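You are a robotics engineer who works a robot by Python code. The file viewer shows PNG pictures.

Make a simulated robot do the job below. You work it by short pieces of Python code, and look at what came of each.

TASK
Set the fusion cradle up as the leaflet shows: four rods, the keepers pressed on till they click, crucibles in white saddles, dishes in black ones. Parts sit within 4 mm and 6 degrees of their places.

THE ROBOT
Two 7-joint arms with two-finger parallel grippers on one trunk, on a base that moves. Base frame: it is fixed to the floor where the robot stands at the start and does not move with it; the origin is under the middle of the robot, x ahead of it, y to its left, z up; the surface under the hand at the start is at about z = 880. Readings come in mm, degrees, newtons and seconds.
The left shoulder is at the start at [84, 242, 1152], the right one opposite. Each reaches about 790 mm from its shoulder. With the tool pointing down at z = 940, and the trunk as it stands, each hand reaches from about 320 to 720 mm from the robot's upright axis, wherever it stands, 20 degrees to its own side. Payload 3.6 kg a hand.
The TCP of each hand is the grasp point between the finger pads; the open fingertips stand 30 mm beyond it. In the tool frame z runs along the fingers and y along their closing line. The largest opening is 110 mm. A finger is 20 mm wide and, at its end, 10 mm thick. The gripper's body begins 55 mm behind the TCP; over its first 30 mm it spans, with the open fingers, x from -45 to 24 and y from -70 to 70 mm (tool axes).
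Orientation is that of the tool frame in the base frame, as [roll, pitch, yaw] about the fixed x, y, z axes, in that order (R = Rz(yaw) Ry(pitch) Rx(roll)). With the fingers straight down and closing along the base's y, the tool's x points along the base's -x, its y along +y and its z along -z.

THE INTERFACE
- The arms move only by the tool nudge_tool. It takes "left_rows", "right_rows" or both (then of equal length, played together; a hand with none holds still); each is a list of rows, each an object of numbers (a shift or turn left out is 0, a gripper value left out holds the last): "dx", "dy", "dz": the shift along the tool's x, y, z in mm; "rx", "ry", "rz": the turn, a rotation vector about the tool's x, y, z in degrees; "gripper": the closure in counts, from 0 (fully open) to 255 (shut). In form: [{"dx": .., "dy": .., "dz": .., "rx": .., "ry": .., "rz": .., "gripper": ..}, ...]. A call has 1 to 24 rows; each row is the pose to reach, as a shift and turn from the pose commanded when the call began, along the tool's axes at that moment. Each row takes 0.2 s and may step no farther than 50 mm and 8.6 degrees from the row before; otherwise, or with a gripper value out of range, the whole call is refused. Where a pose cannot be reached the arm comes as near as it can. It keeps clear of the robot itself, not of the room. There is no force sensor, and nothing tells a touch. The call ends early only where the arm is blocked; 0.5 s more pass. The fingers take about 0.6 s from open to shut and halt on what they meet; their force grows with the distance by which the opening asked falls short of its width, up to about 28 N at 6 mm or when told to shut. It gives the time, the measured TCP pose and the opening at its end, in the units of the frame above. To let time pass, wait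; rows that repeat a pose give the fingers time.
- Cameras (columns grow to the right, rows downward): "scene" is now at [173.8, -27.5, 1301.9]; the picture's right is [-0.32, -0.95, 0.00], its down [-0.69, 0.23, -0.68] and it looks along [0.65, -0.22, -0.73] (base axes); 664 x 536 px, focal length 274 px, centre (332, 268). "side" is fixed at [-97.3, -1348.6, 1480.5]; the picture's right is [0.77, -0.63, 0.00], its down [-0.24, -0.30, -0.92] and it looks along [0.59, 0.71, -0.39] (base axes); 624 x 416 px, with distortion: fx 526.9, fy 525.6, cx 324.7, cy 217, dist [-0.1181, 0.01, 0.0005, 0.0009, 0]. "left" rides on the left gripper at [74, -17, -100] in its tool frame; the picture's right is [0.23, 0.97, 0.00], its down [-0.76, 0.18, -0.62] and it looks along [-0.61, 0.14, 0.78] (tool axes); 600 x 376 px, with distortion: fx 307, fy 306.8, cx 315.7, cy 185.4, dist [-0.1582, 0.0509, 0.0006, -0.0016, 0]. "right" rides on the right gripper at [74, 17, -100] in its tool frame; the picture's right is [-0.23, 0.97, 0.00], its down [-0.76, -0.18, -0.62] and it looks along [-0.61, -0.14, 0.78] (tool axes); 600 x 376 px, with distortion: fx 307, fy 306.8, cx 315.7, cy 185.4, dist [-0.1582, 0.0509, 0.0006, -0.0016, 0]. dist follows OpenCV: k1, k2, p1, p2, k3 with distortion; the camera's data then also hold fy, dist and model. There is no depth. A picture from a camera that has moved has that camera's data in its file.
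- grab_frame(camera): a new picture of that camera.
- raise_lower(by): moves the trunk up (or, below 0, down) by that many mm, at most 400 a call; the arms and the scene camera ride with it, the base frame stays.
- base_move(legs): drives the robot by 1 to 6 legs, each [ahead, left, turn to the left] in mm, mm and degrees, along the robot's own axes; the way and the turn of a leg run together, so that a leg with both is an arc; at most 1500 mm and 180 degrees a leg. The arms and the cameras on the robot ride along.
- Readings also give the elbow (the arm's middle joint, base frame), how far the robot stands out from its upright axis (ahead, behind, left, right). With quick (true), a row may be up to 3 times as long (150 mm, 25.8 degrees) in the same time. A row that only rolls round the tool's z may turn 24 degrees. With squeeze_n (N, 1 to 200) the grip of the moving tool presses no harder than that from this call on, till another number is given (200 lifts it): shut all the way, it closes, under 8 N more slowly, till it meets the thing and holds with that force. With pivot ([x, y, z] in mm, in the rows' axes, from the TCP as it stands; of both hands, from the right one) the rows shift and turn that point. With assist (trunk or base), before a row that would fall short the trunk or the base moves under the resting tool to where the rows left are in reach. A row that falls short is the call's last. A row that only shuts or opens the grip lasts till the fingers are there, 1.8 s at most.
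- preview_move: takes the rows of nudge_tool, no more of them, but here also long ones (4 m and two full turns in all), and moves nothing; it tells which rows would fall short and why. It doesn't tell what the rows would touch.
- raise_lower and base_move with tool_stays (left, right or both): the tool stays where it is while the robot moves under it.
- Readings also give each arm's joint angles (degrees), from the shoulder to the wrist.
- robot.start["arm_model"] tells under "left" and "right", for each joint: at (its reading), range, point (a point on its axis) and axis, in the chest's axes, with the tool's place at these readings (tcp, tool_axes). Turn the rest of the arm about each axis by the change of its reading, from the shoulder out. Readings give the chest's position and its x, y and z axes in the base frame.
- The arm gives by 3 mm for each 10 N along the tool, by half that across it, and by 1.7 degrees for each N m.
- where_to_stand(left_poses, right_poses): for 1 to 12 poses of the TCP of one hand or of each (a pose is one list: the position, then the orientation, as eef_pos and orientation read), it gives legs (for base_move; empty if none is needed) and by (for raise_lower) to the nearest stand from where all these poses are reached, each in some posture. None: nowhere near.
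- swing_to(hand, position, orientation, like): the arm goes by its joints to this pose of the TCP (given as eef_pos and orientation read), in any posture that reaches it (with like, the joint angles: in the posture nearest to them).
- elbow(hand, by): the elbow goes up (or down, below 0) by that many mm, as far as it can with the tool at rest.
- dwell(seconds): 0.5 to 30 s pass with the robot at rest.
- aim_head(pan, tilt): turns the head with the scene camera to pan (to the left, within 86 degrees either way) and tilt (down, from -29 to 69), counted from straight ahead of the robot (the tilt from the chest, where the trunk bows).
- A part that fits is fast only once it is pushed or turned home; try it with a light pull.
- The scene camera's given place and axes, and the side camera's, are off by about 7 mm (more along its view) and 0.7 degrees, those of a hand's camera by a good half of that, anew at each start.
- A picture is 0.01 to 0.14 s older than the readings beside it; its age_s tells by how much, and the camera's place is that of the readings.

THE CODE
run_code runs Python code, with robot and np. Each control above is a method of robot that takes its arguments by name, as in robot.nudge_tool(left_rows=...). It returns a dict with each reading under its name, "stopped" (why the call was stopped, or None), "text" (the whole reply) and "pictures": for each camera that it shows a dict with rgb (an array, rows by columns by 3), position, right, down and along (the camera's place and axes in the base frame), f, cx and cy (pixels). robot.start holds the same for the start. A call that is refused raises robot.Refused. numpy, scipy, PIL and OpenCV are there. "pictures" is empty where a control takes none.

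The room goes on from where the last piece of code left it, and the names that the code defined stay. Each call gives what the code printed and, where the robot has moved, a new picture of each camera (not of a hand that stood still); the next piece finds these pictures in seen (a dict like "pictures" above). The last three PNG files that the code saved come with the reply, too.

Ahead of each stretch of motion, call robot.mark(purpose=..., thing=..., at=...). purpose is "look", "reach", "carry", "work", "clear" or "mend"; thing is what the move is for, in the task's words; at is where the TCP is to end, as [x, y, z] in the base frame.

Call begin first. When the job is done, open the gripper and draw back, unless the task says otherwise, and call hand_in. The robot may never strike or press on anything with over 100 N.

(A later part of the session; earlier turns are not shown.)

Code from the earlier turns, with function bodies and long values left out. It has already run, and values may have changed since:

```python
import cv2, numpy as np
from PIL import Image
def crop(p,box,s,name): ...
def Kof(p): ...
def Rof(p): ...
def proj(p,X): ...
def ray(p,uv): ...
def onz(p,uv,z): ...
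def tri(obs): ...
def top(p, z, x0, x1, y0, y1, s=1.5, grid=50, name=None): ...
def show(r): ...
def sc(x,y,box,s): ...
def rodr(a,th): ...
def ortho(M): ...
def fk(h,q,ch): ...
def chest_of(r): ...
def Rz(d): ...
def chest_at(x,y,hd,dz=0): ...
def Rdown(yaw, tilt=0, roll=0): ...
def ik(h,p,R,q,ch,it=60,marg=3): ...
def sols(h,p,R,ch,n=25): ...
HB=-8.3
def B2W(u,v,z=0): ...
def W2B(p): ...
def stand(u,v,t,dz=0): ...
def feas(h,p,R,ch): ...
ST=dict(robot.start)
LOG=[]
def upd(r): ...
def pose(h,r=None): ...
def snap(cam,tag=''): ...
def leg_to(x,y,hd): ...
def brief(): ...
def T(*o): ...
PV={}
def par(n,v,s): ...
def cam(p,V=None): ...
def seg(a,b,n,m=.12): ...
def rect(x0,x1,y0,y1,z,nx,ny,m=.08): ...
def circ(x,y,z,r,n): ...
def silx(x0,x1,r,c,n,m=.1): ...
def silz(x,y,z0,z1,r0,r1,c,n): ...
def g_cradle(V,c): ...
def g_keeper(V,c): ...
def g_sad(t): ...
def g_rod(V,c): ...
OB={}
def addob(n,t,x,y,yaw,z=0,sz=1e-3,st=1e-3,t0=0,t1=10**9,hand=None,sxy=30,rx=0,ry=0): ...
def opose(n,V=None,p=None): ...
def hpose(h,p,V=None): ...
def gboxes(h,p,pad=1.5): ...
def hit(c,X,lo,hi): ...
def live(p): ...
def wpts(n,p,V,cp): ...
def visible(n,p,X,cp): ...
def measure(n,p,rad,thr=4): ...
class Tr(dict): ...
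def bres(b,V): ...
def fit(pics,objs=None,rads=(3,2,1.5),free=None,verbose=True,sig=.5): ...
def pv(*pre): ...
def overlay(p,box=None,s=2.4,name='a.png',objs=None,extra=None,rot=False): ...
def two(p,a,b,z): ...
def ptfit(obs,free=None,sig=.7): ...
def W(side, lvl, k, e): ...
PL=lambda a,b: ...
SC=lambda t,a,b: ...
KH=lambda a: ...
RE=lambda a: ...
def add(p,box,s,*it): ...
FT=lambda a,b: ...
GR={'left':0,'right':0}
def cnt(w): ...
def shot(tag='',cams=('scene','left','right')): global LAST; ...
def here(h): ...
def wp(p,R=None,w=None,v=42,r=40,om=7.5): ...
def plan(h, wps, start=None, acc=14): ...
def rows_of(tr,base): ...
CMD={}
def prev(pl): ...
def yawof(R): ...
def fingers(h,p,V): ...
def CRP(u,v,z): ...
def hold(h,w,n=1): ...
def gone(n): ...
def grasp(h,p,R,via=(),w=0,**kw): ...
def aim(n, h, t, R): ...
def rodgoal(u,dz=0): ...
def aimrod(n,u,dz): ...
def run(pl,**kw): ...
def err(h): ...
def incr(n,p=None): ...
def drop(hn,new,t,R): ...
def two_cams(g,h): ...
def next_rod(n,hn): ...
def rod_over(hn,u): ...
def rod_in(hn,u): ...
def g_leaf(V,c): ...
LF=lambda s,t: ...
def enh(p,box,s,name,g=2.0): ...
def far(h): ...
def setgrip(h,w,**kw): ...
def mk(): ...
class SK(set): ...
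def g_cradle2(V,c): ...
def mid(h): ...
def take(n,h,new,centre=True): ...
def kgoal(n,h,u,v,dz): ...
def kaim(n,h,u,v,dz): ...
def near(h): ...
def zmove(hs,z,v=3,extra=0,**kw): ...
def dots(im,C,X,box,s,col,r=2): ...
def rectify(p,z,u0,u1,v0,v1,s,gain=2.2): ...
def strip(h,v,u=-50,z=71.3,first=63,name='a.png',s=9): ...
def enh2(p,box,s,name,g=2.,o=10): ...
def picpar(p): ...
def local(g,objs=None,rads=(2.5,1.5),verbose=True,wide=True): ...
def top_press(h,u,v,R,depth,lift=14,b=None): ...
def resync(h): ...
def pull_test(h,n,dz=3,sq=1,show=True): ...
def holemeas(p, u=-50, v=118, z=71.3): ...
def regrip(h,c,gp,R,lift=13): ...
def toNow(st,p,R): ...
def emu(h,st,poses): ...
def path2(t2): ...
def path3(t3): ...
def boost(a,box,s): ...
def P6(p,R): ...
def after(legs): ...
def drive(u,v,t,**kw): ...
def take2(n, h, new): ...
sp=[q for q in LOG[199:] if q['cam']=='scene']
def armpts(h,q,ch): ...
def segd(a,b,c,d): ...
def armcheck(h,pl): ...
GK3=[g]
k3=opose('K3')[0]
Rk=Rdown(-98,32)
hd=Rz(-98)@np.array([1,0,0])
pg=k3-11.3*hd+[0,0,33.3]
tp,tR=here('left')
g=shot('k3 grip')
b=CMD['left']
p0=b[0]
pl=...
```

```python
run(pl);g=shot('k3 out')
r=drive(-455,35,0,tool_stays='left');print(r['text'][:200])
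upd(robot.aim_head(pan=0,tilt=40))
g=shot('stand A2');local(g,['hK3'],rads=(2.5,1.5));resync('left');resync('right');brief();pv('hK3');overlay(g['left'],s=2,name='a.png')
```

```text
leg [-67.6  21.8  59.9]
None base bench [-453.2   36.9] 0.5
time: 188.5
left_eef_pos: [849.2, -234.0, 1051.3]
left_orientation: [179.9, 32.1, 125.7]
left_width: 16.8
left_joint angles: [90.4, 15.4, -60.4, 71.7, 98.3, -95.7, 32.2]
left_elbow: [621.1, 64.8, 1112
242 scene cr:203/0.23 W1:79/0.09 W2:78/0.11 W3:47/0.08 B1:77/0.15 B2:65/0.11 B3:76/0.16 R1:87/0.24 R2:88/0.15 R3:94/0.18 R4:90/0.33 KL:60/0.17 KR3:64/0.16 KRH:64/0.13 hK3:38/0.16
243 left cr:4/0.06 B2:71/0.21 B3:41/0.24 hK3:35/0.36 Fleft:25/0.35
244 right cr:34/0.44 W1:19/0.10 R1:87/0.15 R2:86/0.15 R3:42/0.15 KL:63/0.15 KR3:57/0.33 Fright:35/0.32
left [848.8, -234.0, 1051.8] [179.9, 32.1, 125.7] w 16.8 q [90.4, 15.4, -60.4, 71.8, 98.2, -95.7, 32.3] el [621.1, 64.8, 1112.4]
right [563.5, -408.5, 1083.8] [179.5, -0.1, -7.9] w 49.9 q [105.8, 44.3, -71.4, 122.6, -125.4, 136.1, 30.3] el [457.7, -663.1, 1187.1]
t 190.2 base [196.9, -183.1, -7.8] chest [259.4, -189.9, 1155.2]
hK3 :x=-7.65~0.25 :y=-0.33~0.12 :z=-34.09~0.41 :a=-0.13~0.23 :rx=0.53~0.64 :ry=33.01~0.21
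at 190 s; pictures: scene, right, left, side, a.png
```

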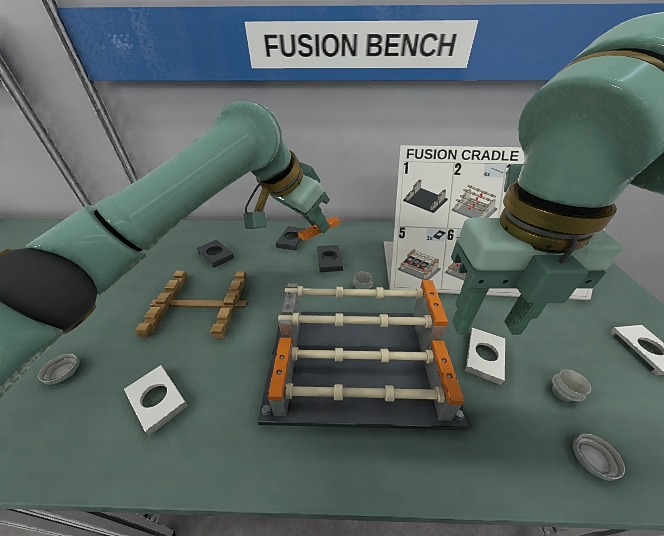

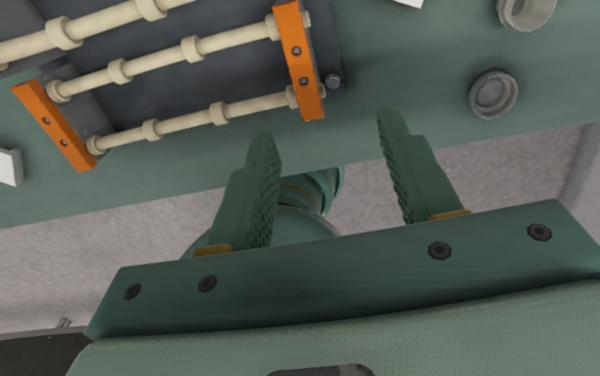

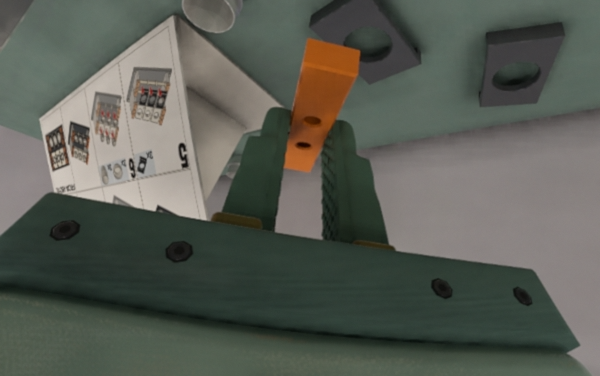

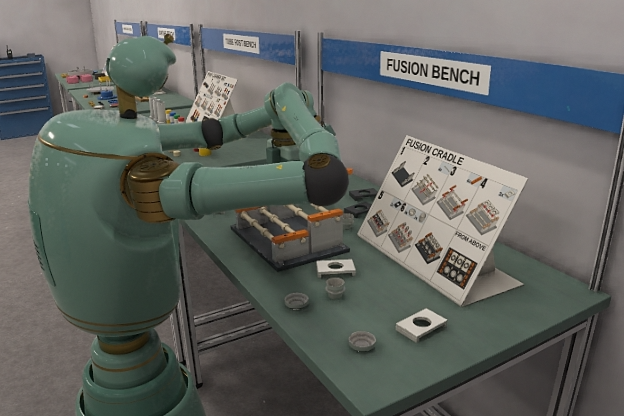

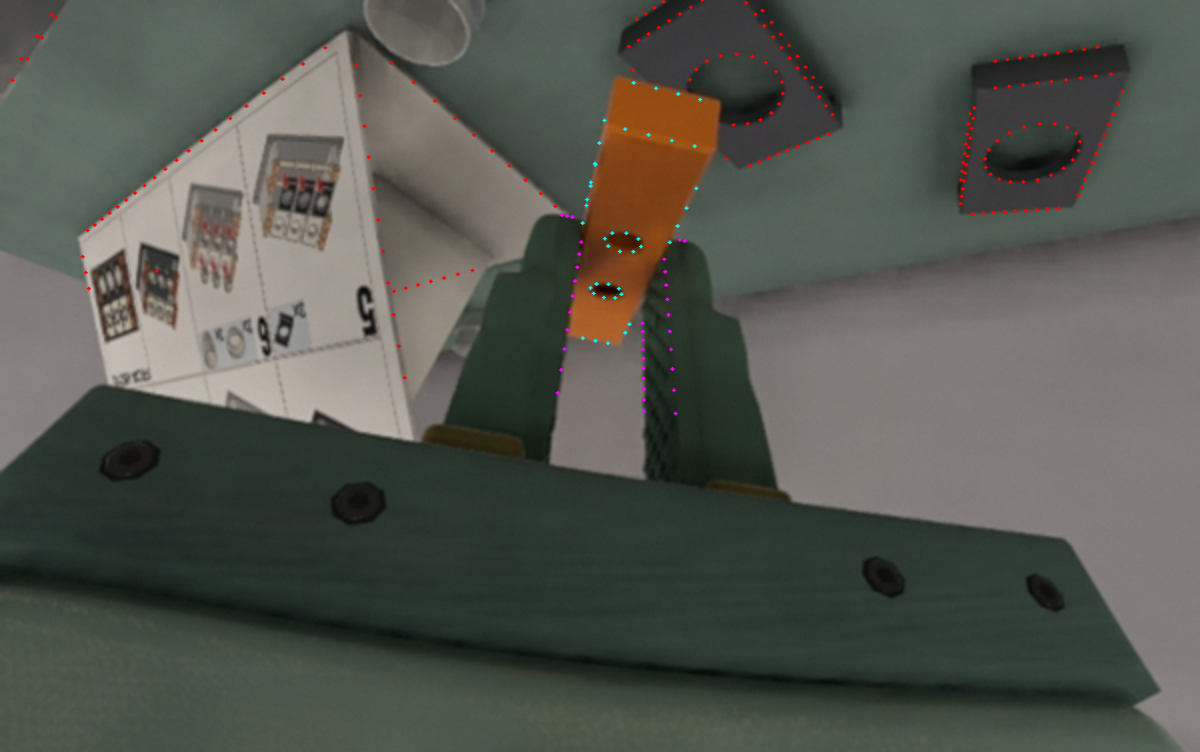

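```python
t,R=kaim('hK3','left',50,118,2.3);print(t.round(1),yawof(R),R[:,2])
robot.mark(purpose='carry',thing='keeper',at=t.tolist())
w2=opose('W2')[0];Rw2=Rdown(PV['W2:a']-90);gw2=w2+[0,0,35]
pl={'left':plan('left',[wp(t+[10,0,55],R,r=35),wp(t+[0,0,22],R,v=18)],start=far('left')),'right':plan('right',[wp(gw2+[0,0,85],Rw2,w=106)],start=far('right'))};r=prev(pl)
run(pl)
g=shot('k3 over');local(g,['hK3','W2'],rads=(2.5,1.5));pv('hK3');pv('W2');incr('hK3');err('left');err('right');overlay(g['left'],s=2,name='a.png');overlay(g['right'],s=2,name='b.png');overlay(g['scene'],box=(220,220,380,360),s=6,name='c.png')
```

```text
[ 696.6 -174.4 1009.4] -8.18737453989283 [ 0.53730676 -0.08995768 -0.83857561]
rows {'left': 11, 'right': 12} | every row is in reach
245 scene cr:114/0.22 W1:79/0.13 W2:70/0.09 W3:47/0.09 B3:70/0.16 R1:87/0.22 R2:82/0.15 R3:77/0.20 R4:75/0.36 KL:38/0.18 KR3:63/0.16 KRH:64/0.18
246 left cr:7/0.23 B1:71/0.18 B2:10/0.18 B3:40/0.22 R3:16/0.19 R4:58/0.38 hK3:35/0.33 Fleft:25/0.40
247 right cr:14/0.49 W2:62/0.13 R1:14/0.67 KR3:54/0.13 Fright:45/1.00
hK3 :x=-8.14~0.24 :y=-0.41~0.13 :z=-33.44~0.46 :a=0.18~0.23 :rx=0.11~0.69 :ry=32.81~0.23
W2 :x=623.34~0.16 :y=-506.13~0.13 :a=-33.79~0.20
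hK3 in cradle u,v,z [ 49.63 117.61 119.36] rx,ry,yaw [-0.76 -0.04  0.18]
left at [ 697.  -174.7 1032.2] yaw -8.17 err [ 0.44 -0.27  0.81][-0.13  0.18 -0.09] vs TC [-0.56 -1.22  0.51][-0.13  0.18 -0.09] read-cam [ 0.4 -0.   0.4] w 16.8 q [101, 29, -83, 120, 100, -116, 126] chest z 1155.2 t 193.3
right at [ 623.1 -506.7  999.4] yaw -123.63 err [-0.34 -0.48 -0.93][0.18 0.16 0.17] vs TC [-1.54 -1.28 -0.03][0.18 0.16 0.17] read-cam [ 0.7 -0.4  0.4] w 105.7 q [104, 56, -88, 112, -124, 115, -47] chest z 1155.2 t 193.3
at 193 s; pictures: scene, right, left, side, a.png, b.png, c.png
```

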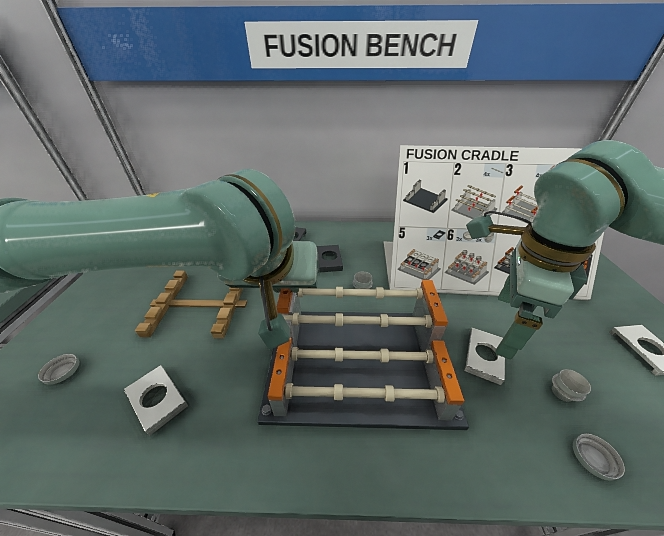

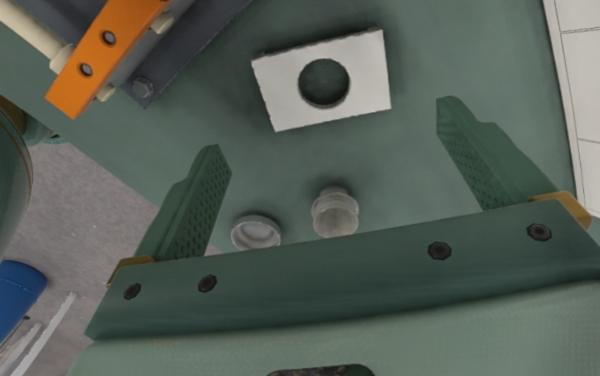

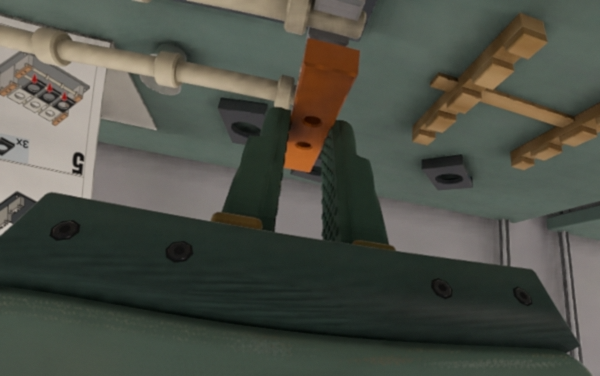

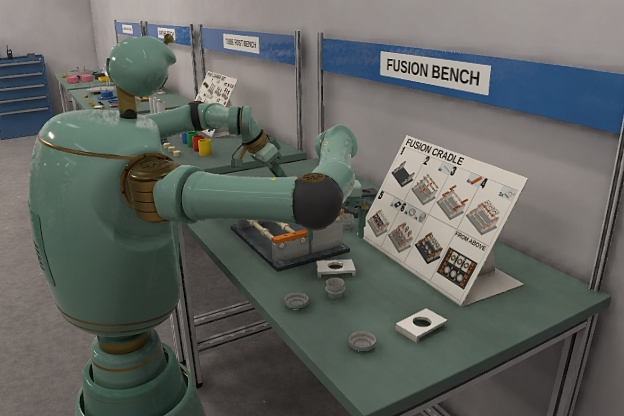

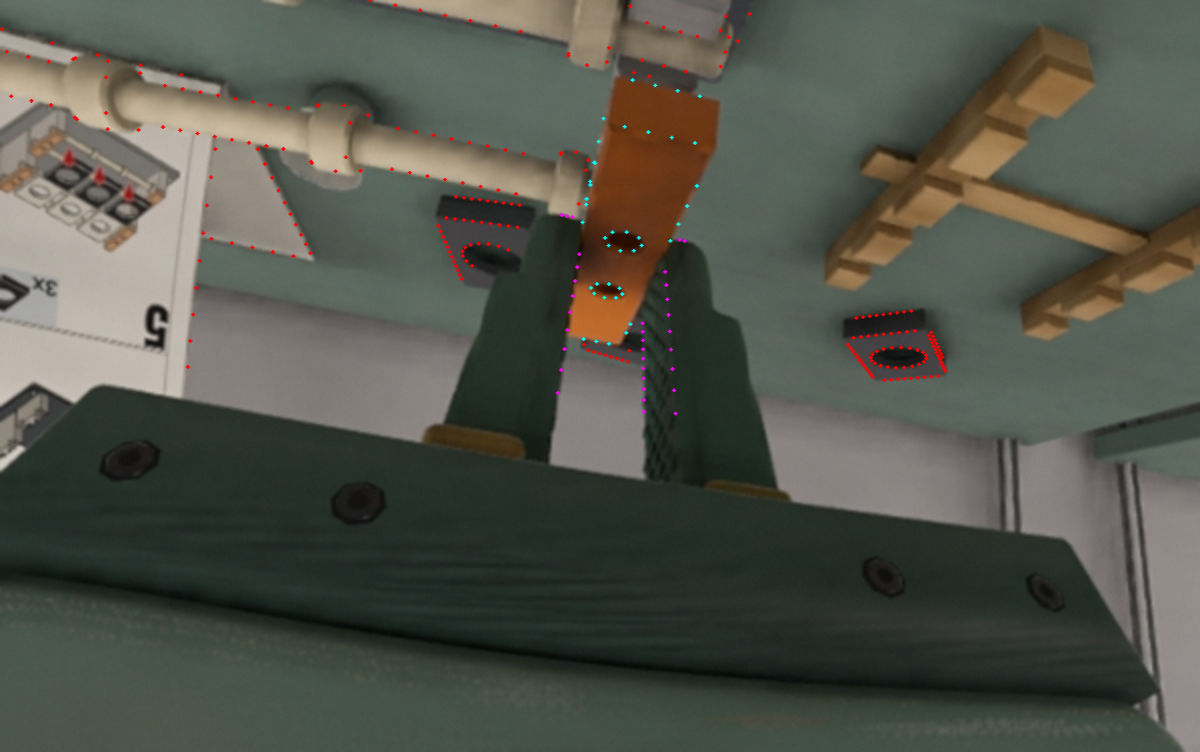

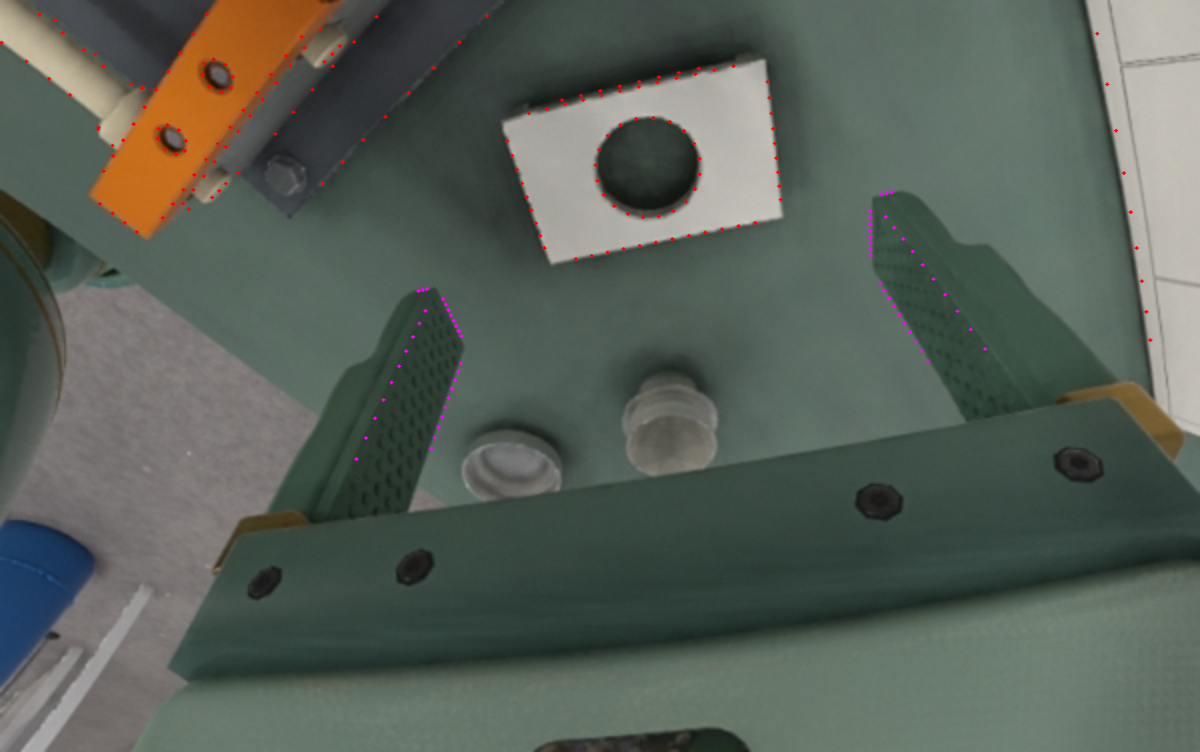

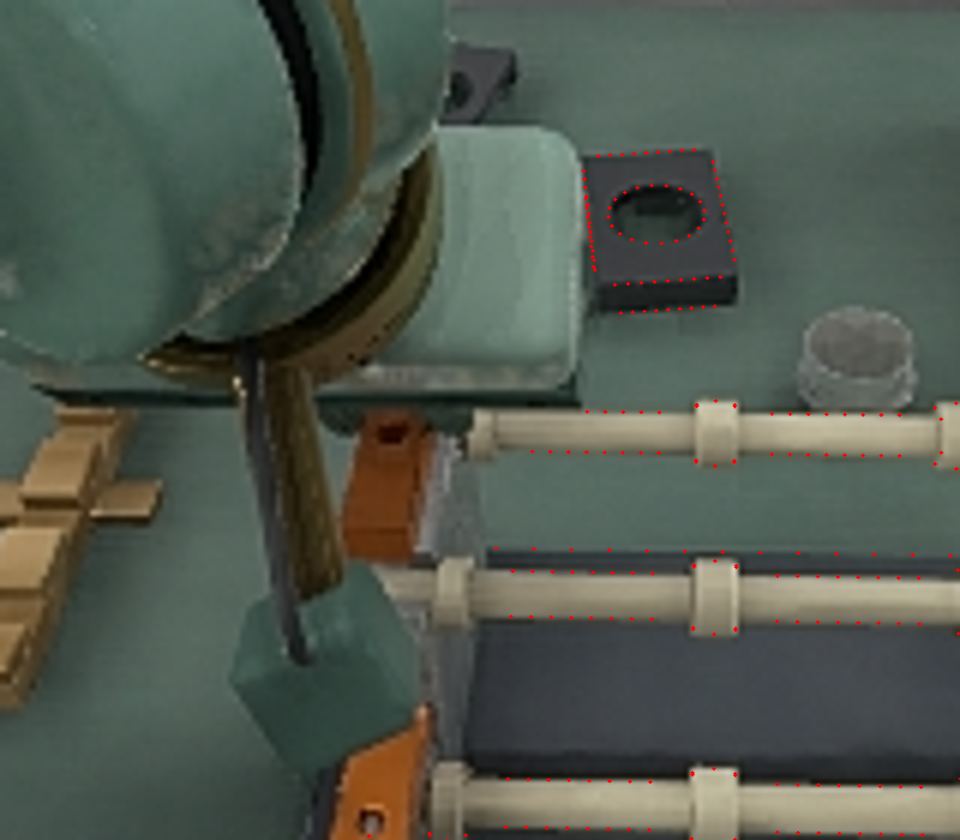

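```python
def raw(p,n,box,s,name):
    im=np.array(Image.fromarray(p['rgb']).crop(box).resize((int((box[2]-box[0])*s),int((box[3]-box[1])*s)),Image.BICUBIC));C=cam(p)
    for u in proj(C,wpts(n,p,PV,C['position'])[0]): cv2.circle(im,(int(((u[0]-box[0]+.5)*s-.5)*16),int(((u[1]-box[1]+.5)*s-.5)*16)),20,(0,255,255),-1,cv2.LINE_AA,4)
    Image.fromarray(im).save(name)
raw(g['scene'],'hK3',(265,275,315,325),14,'c.png')
b=CMD['left'];d=Rz(PV['cr:a'])@np.array([.35,.35,0]);R=Rz(-.15)@b[1];gp=b[0]+d+[0,0,96.3-119.36]
robot.mark(purpose='work',thing='keeper',at=t.tolist())
first=len(LOG)
run({'left':([(gp+[0,0,z],R,255) for z in(20,15,12)],b)})
g=shot('k3 low');local(two_cams(g,'left'),['hK3'],rads=(2,1.5));pv('hK3');incr('hK3');err('left')
raw(g['scene'],'hK3',(265,275,315,325),14,'b.png');overlay(g['left'],box=(240,0,400,190),s=5,name='a.png')
```

```text
248 scene cr:115/0.23 W1:79/0.11 W2:69/0.08 W3:47/0.09 B3:75/0.16 R1:87/0.21 R2:78/0.14 R3:77/0.19 R4:72/0.43 KL:35/0.22 KR3:63/0.14 KRH:64/0.18
249 left cr:11/0.21 B1:74/0.20 B2:23/0.12 B3:28/0.22 R3:21/0.22 R4:52/0.39 hK3:31/0.19 Fleft:27/0.45
hK3 :x=-8.10~0.25 :y=-0.41~0.16 :z=-33.39~0.49 :a=0.22~0.24 :rx=0.02~0.80 :ry=32.73~0.24
hK3 in cradle u,v,z [ 49.65 117.6  108.33] rx,ry,yaw [-0.83 -0.1   0.19]
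left at [ 697.1 -174.7 1021.1] yaw -8.21 err [ 0.07 -0.59  0.77][-0.1   0.19  0.04] vs TC [-0.93 -1.54  0.47][-0.1   0.19  0.04] read-cam [-0.2 -0.7 -0.4] w 16.8 q [100, 29, -84, 120, 98, -116, 126] chest z 1155.2 t 194.2
at 194 s; pictures: scene, left, side, c.png, b.png, a.png
```

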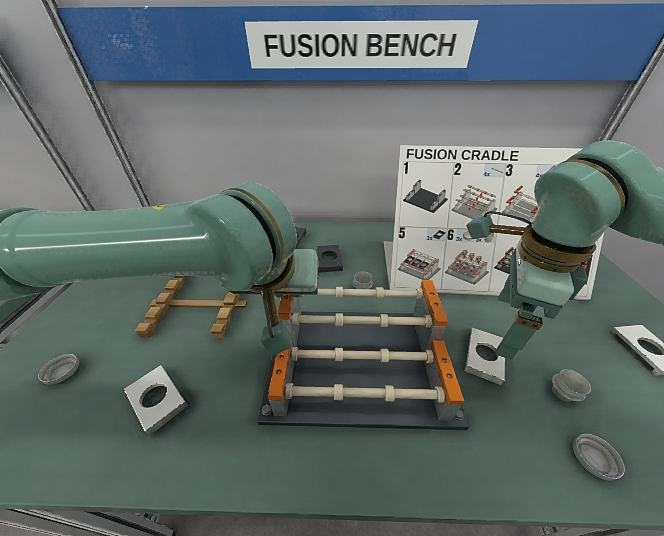

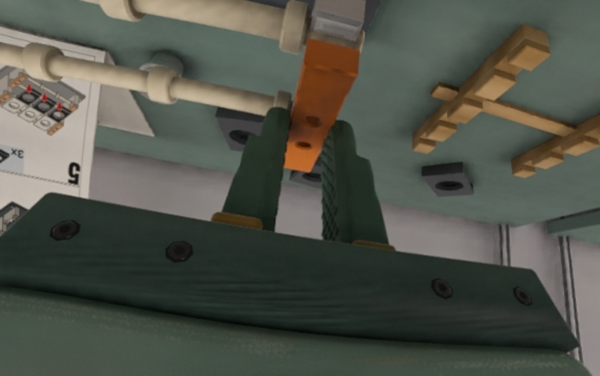

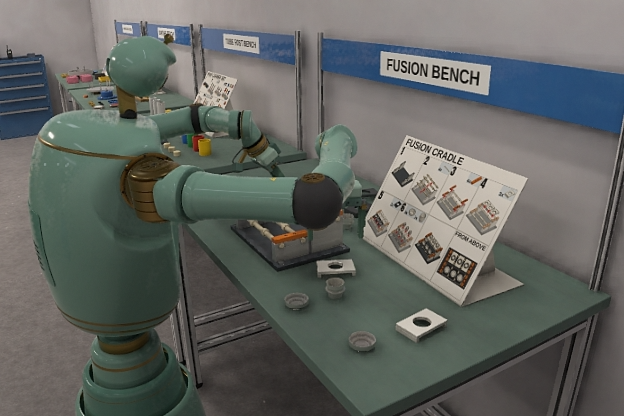

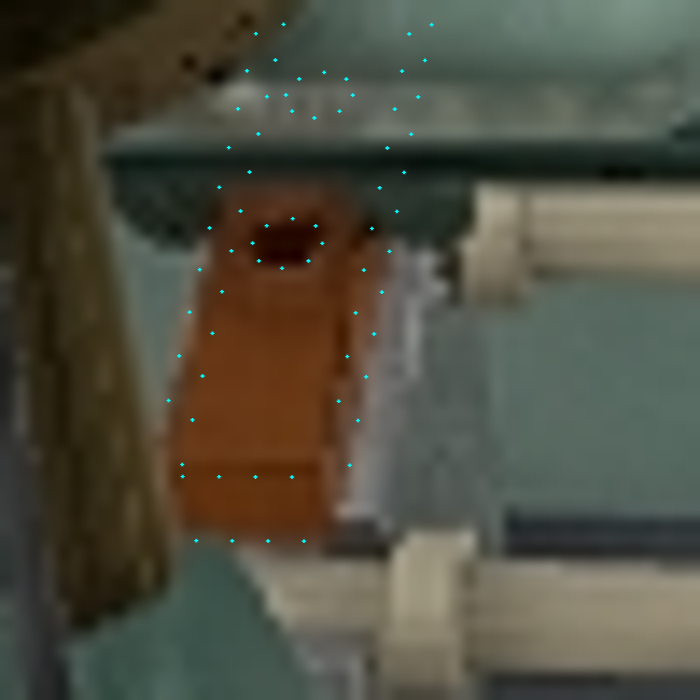

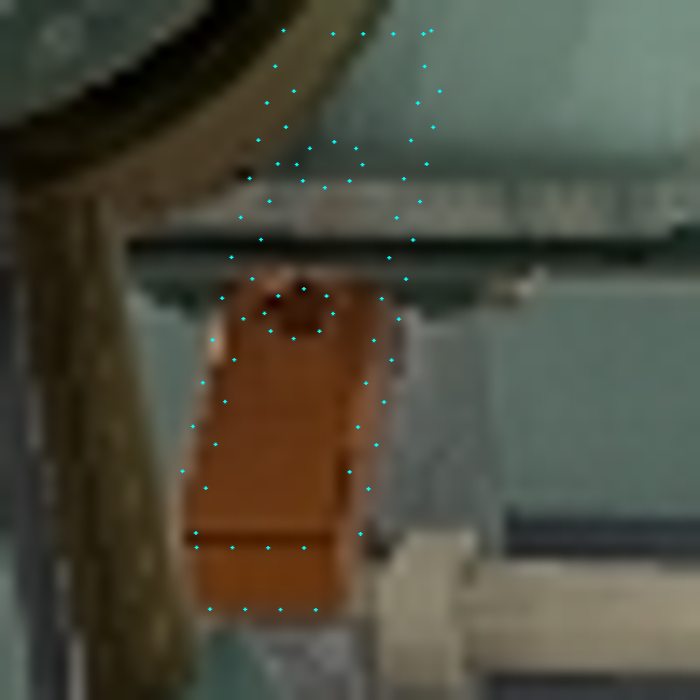

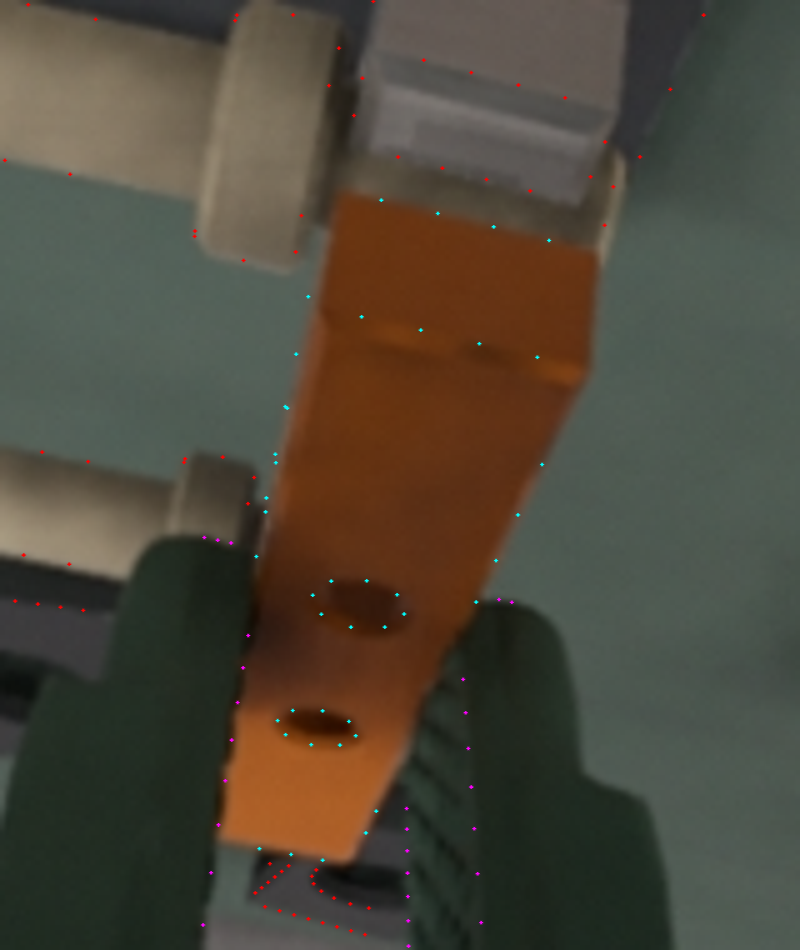

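```python
gp=gp+Rz(PV['cr:a'])@np.array([.35,.2,0])
run({'left':([(gp+[0,0,z],R,255) for z in(10,7,4.5,3)],CMD['left'])})
g=shot('k3 on');local(two_cams(g,'left'),['hK3'],rads=(2,1.5),verbose=False);pv('hK3');incr('hK3');err('left')
overlay(g['left'],box=(240,0,400,190),s=5,name='a.png')
```

```text
hK3 :x=-8.06~0.26 :y=-0.11~0.12 :z=-33.52~0.50 :a=-0.11~0.22 :rx=0.01~0.64 :ry=32.74~0.25
hK3 in cradle u,v,z [ 49.92 118.14  99.47] rx,ry,yaw [-0.71 -0.   -0.13]
left at [ 697.3 -174.5 1012.3] yaw -8.22 err [-0.05 -0.49  1.03][-0.13  0.29  0.  ] vs TC [-1.05 -1.44  0.73][-0.13  0.29  0.  ] read-cam [-0.4 -0.2 -1. ] w 16.8 q [98, 29, -83, 120, 97, -116, 126] chest z 1154.7 t 195.3
at 195 s; pictures: scene, left, side, a.png
```

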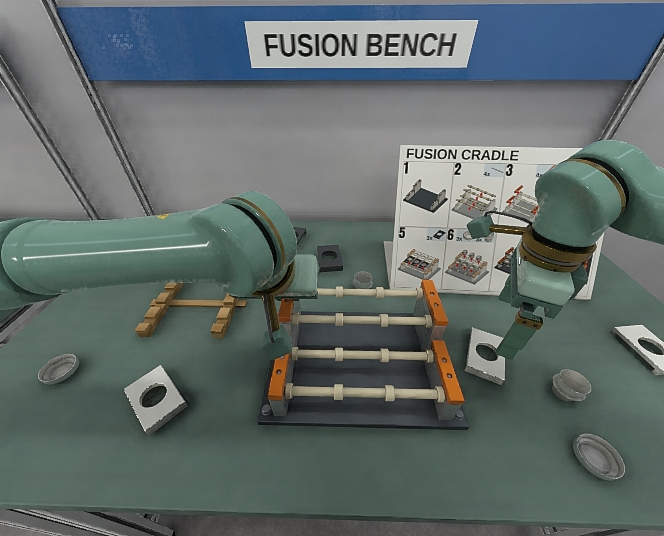

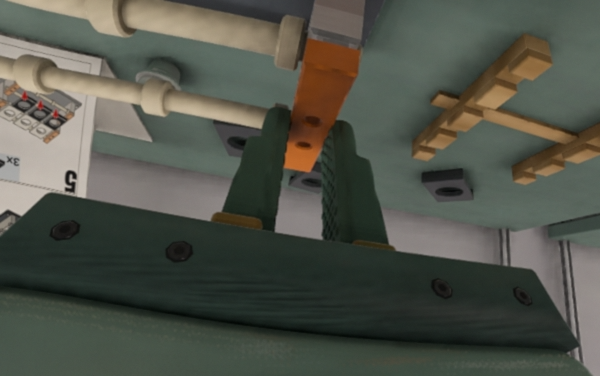

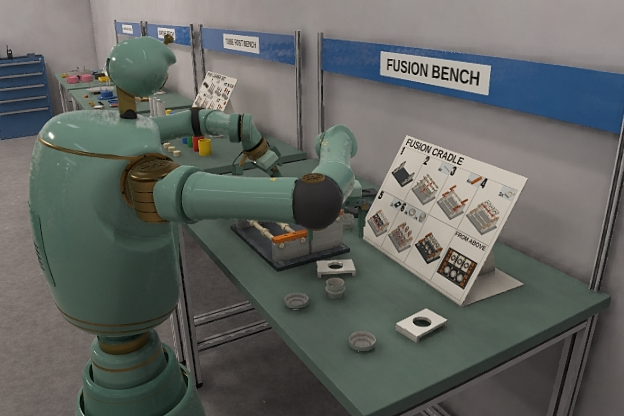

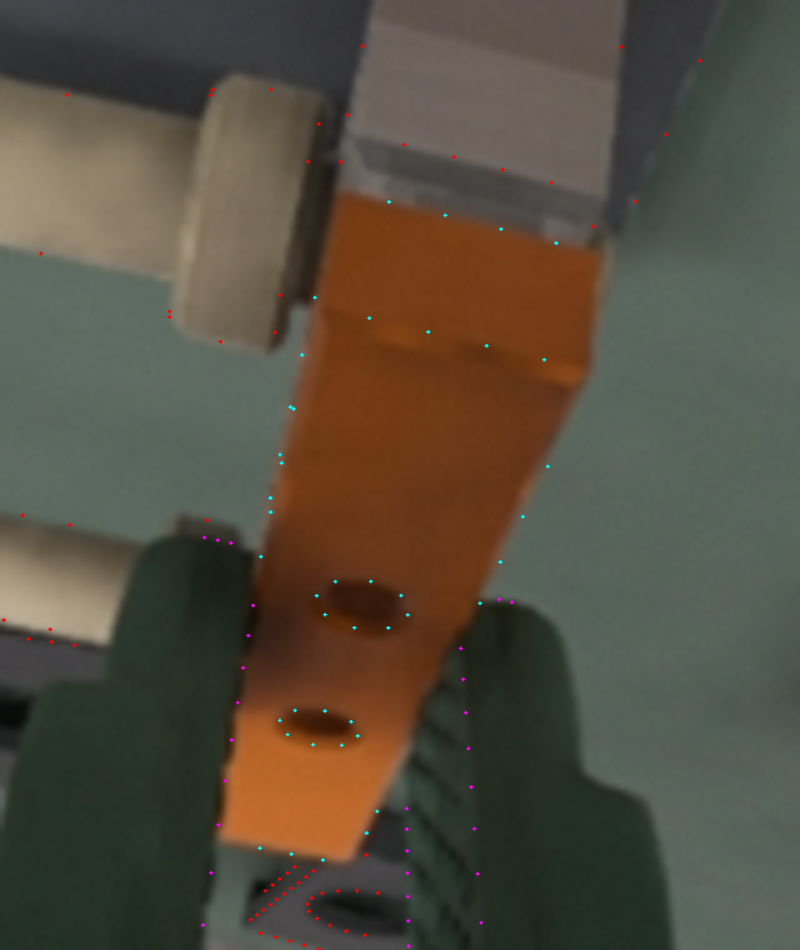

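```python
ax=R[:,2]*np.array([1,1,0]);ax/=np.linalg.norm(ax)
run({'left':([(gp+[0,0,z]+ax*max(0,-z)*.26,R,255) for z in(1,-1.5,-4,-6.5,-8.3)],CMD['left'])})
g=shot('press');local(two_cams(g,'left'),['hK3'],rads=(2,1.5),verbose=False);pv('hK3');incr('hK3');err('left')
overlay(g['left'],box=(240,0,400,190),s=5,name='a.png',objs=[])
```

```text
hK3 :x=-7.97~0.26 :y=-0.03~0.11 :z=-33.73~0.53 :a=0.02~0.23 :rx=0.50~0.60 :ry=33.29~0.24
hK3 in cradle u,v,z [ 49.8  118.09  97.1 ] rx,ry,yaw [-0.41 -0.3  -0.07]
left at [ 696.5 -174.4 1009.9] yaw -8.18 err [-2.98 -0.07  9.92][-0.39 -0.54 -0.04] vs TC [-3.98 -1.02  9.62][-0.39 -0.54 -0.04] read-cam [-0.2  0.7 -0.3] w 16.9 q [97, 29, -83, 121, 95, -116, 126] chest z 1155.4 t 196.7
at 197 s; pictures: scene, side, a.png
```

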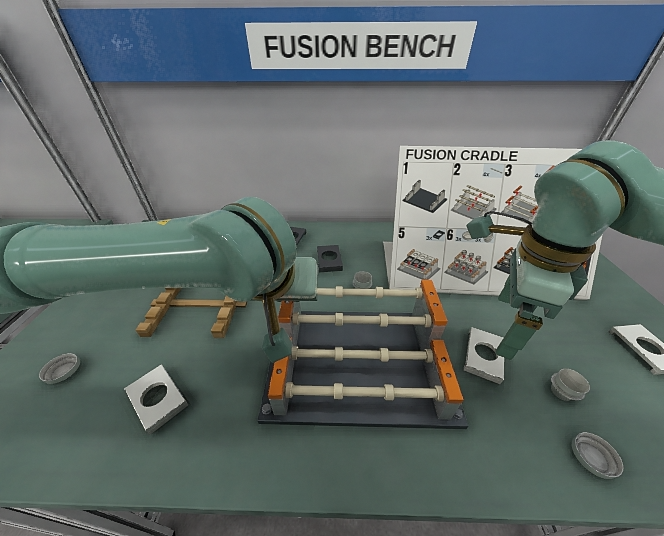

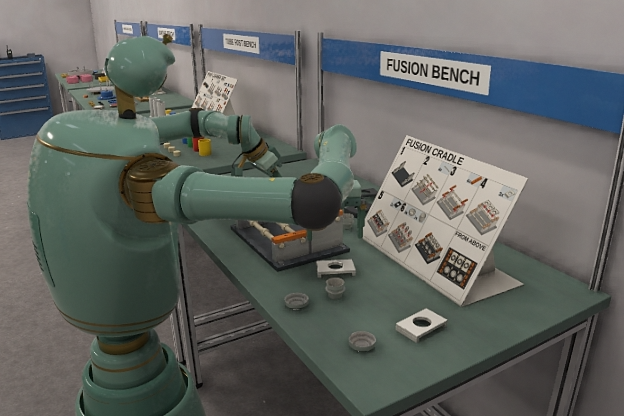

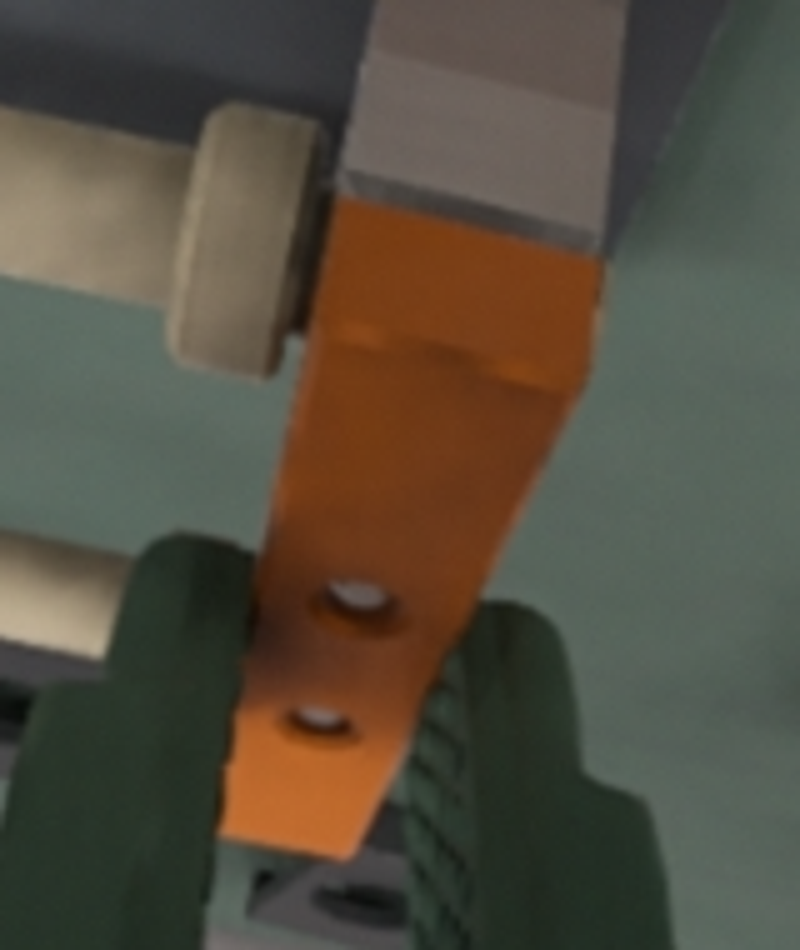

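```python
w1=opose('W1')[0];Rw1=Rdown(PV['W1:a']-90);gw1=w1+[0,0,35]
robot.mark(purpose='clear',thing='keeper',at=(gp+[0,0,70]).tolist())
run({'left':([(gp+[0,0,-5]+ax*1.3,R,255),(gp+[0,0,-2.2]+ax*.5,R,255),(gp+[0,0,-2.2]+ax*.5,R,cnt(36))],CMD['left'])})
drop('hK3','KLH',CRP(50,118,96.8),Rz(PV['cr:a']));OB['KLH']['t0']=len(LOG)
g=shot('released');local(two_cams(g,'left'),['KLH'],rads=(2,1.5),verbose=False);incr('KLH');err('left')
overlay(g['left'],box=(240,0,400,190),s=5,name='a.png',objs=[])
b=CMD['left']
robot.mark(purpose='reach',thing='white saddle',at=gw1.tolist())
pl={'left':plan('left',[wp(b[0]+[-14,2,40],w=45,v=25,r=30),wp(B2W(-20,230,1045),Rdown(-32,12),r=60,w=80),wp(gw1+[0,0,80],Rw1,w=106)],start=b)};prev(pl)
```

```text
KLH in cradle u,v,z [ 50.86 118.12  96.38] rx,ry,yaw [-0.24 -0.77 -0.01]
left at [ 697.5 -173.3 1006.3] yaw -8.18 err [-0.4   0.79  0.21][-0.21  0.    0.03] vs TC [-1.4  -0.16 -0.09][-0.21  0.    0.03] read-cam [ 0.6 -0.3 -0.6] w 36.0 q [97, 29, -84, 121, 95, -116, 126] chest z 1153.6 t 197.6
rows {'left': 11} | every row is in reach
at 198 s; pictures: scene, left, side, a.png
```

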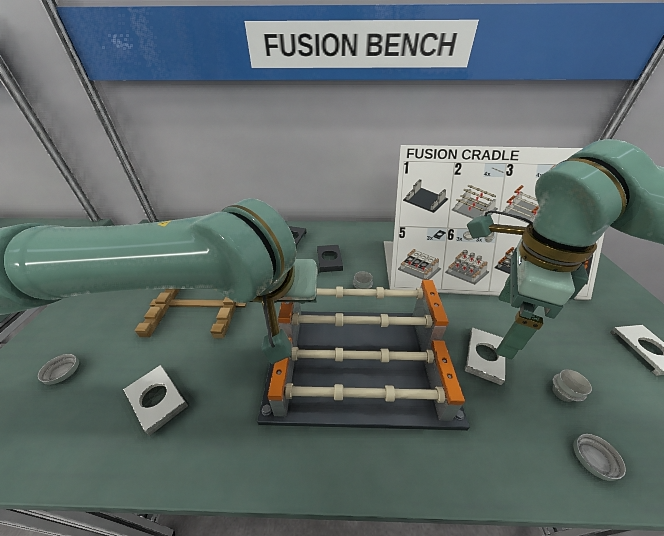

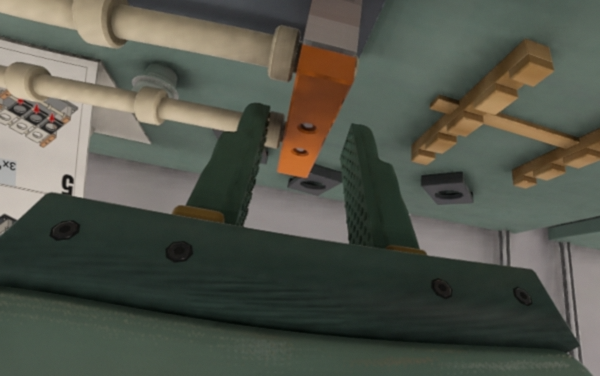

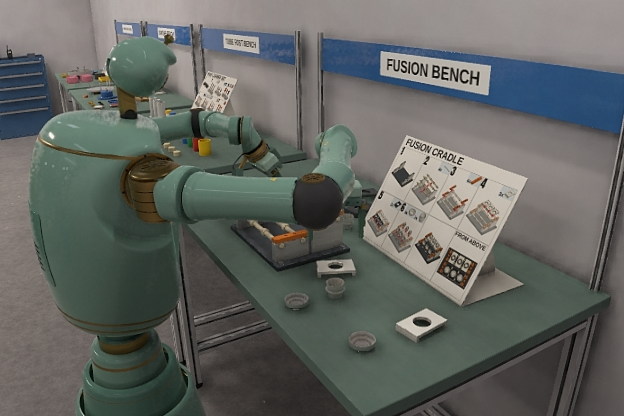

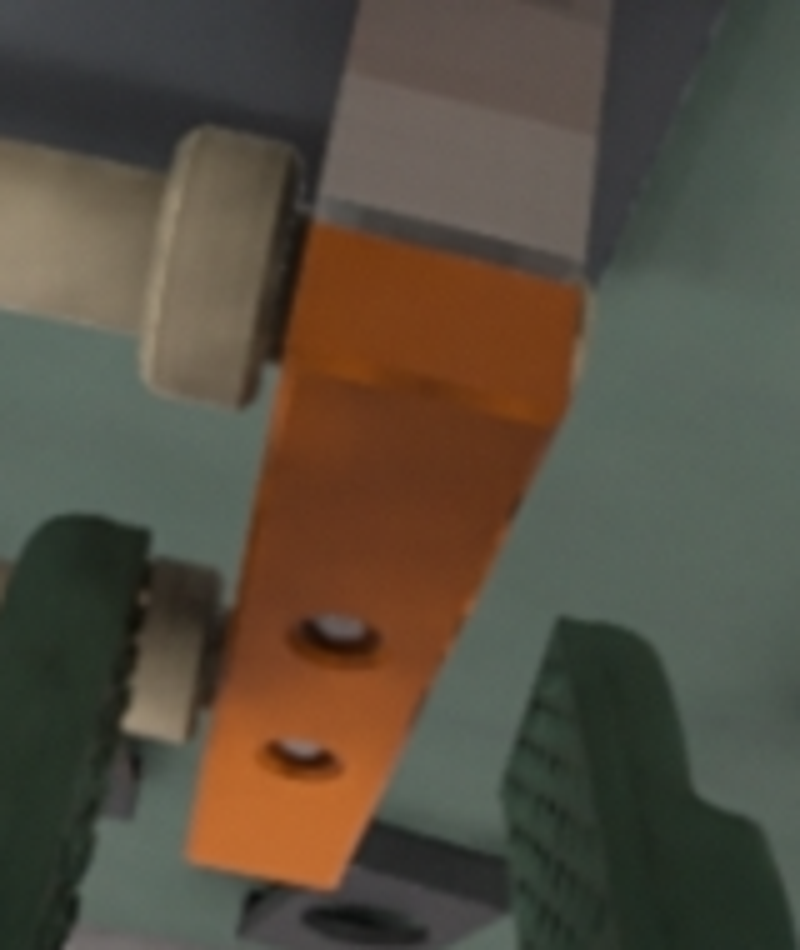

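```python
w2=opose('W2')[0];Rw2=Rdown(PV['W2:a']-90);gw2=w2+[0,0,35.5]
pl['right']=plan('right',[wp(gw2+[0,0,25],Rw2,v=25),wp(gw2,Rw2,w=102,v=14)],start=mid('right'))
run(pl)
g=shot('w1 pre');local(g,['W1','KLH','KRH'],rads=(2.5,1.5));pv('W1');incr('KLH');incr('KRH');err('left');err('right')
tp,tR=here('right');print('W2 in tool',(tR.T@(opose('W2')[0]-tp)).round(2))
overlay(g['left'],s=2,name='a.png');overlay(g['right'],s=2,name='b.png');overlay(g['scene'],box=(250,260,480,440),s=5,name='c.png',objs=[])
```

```text
260 scene cr:138/0.21 W1:62/0.07 W2:36/0.28 W3:41/0.09 B1:79/0.09 B2:78/0.11 B3:78/0.14 R1:87/0.20 R2:87/0.15 R3:86/0.18 R4:86/0.31 KL:61/0.20 KR3:64/0.13 KRH:49/0.15 KLH:62/0.15
261 left W1:60/0.14 Fleft:52/0.51
262 right cr:20/0.51 W2:66/0.24 KR3:4/0.25 Fright:37/0.33
W1 :x=617.98~0.18 :y=35.88~0.20 :a=40.01~0.19
KLH in cradle u,v,z [ 50.2  118.15  96.52] rx,ry,yaw [ 0.87 -0.02  0.33]
KRH in cradle u,v,z [  49.77 -117.66   96.6 ] rx,ry,yaw [1.11 0.06 0.28]
left at [618.1  35.7 996.8] yaw -50.20 err [0.24 0.12 1.45][-0.32 -0.1  -0.07] vs TC [-0.76 -0.83  1.15][-0.32 -0.1  -0.07] read-cam [-0.4 -0.1 -0.3] w 106.1 q [92, 66, -74, 130, 136, -123, 64] chest z 1153.2 t 200.9
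right at [ 623.4 -505.8  915.9] yaw -123.69 err [0.05 0.32 0.09][ 0.09 -0.21  0.11] vs TC [-1.79 -0.11  0.57][ 0.23 -0.19  0.18] read-cam [ 1.7 -0.3 -1.7] w 101.8 q [94, 56, -90, 112, -128, 104, -41] chest z 1153.2 t 200.9
W2 in tool [-0.41  0.06 35.59]
at 201 s; pictures: scene, right, left, side, a.png, b.png, c.png
```

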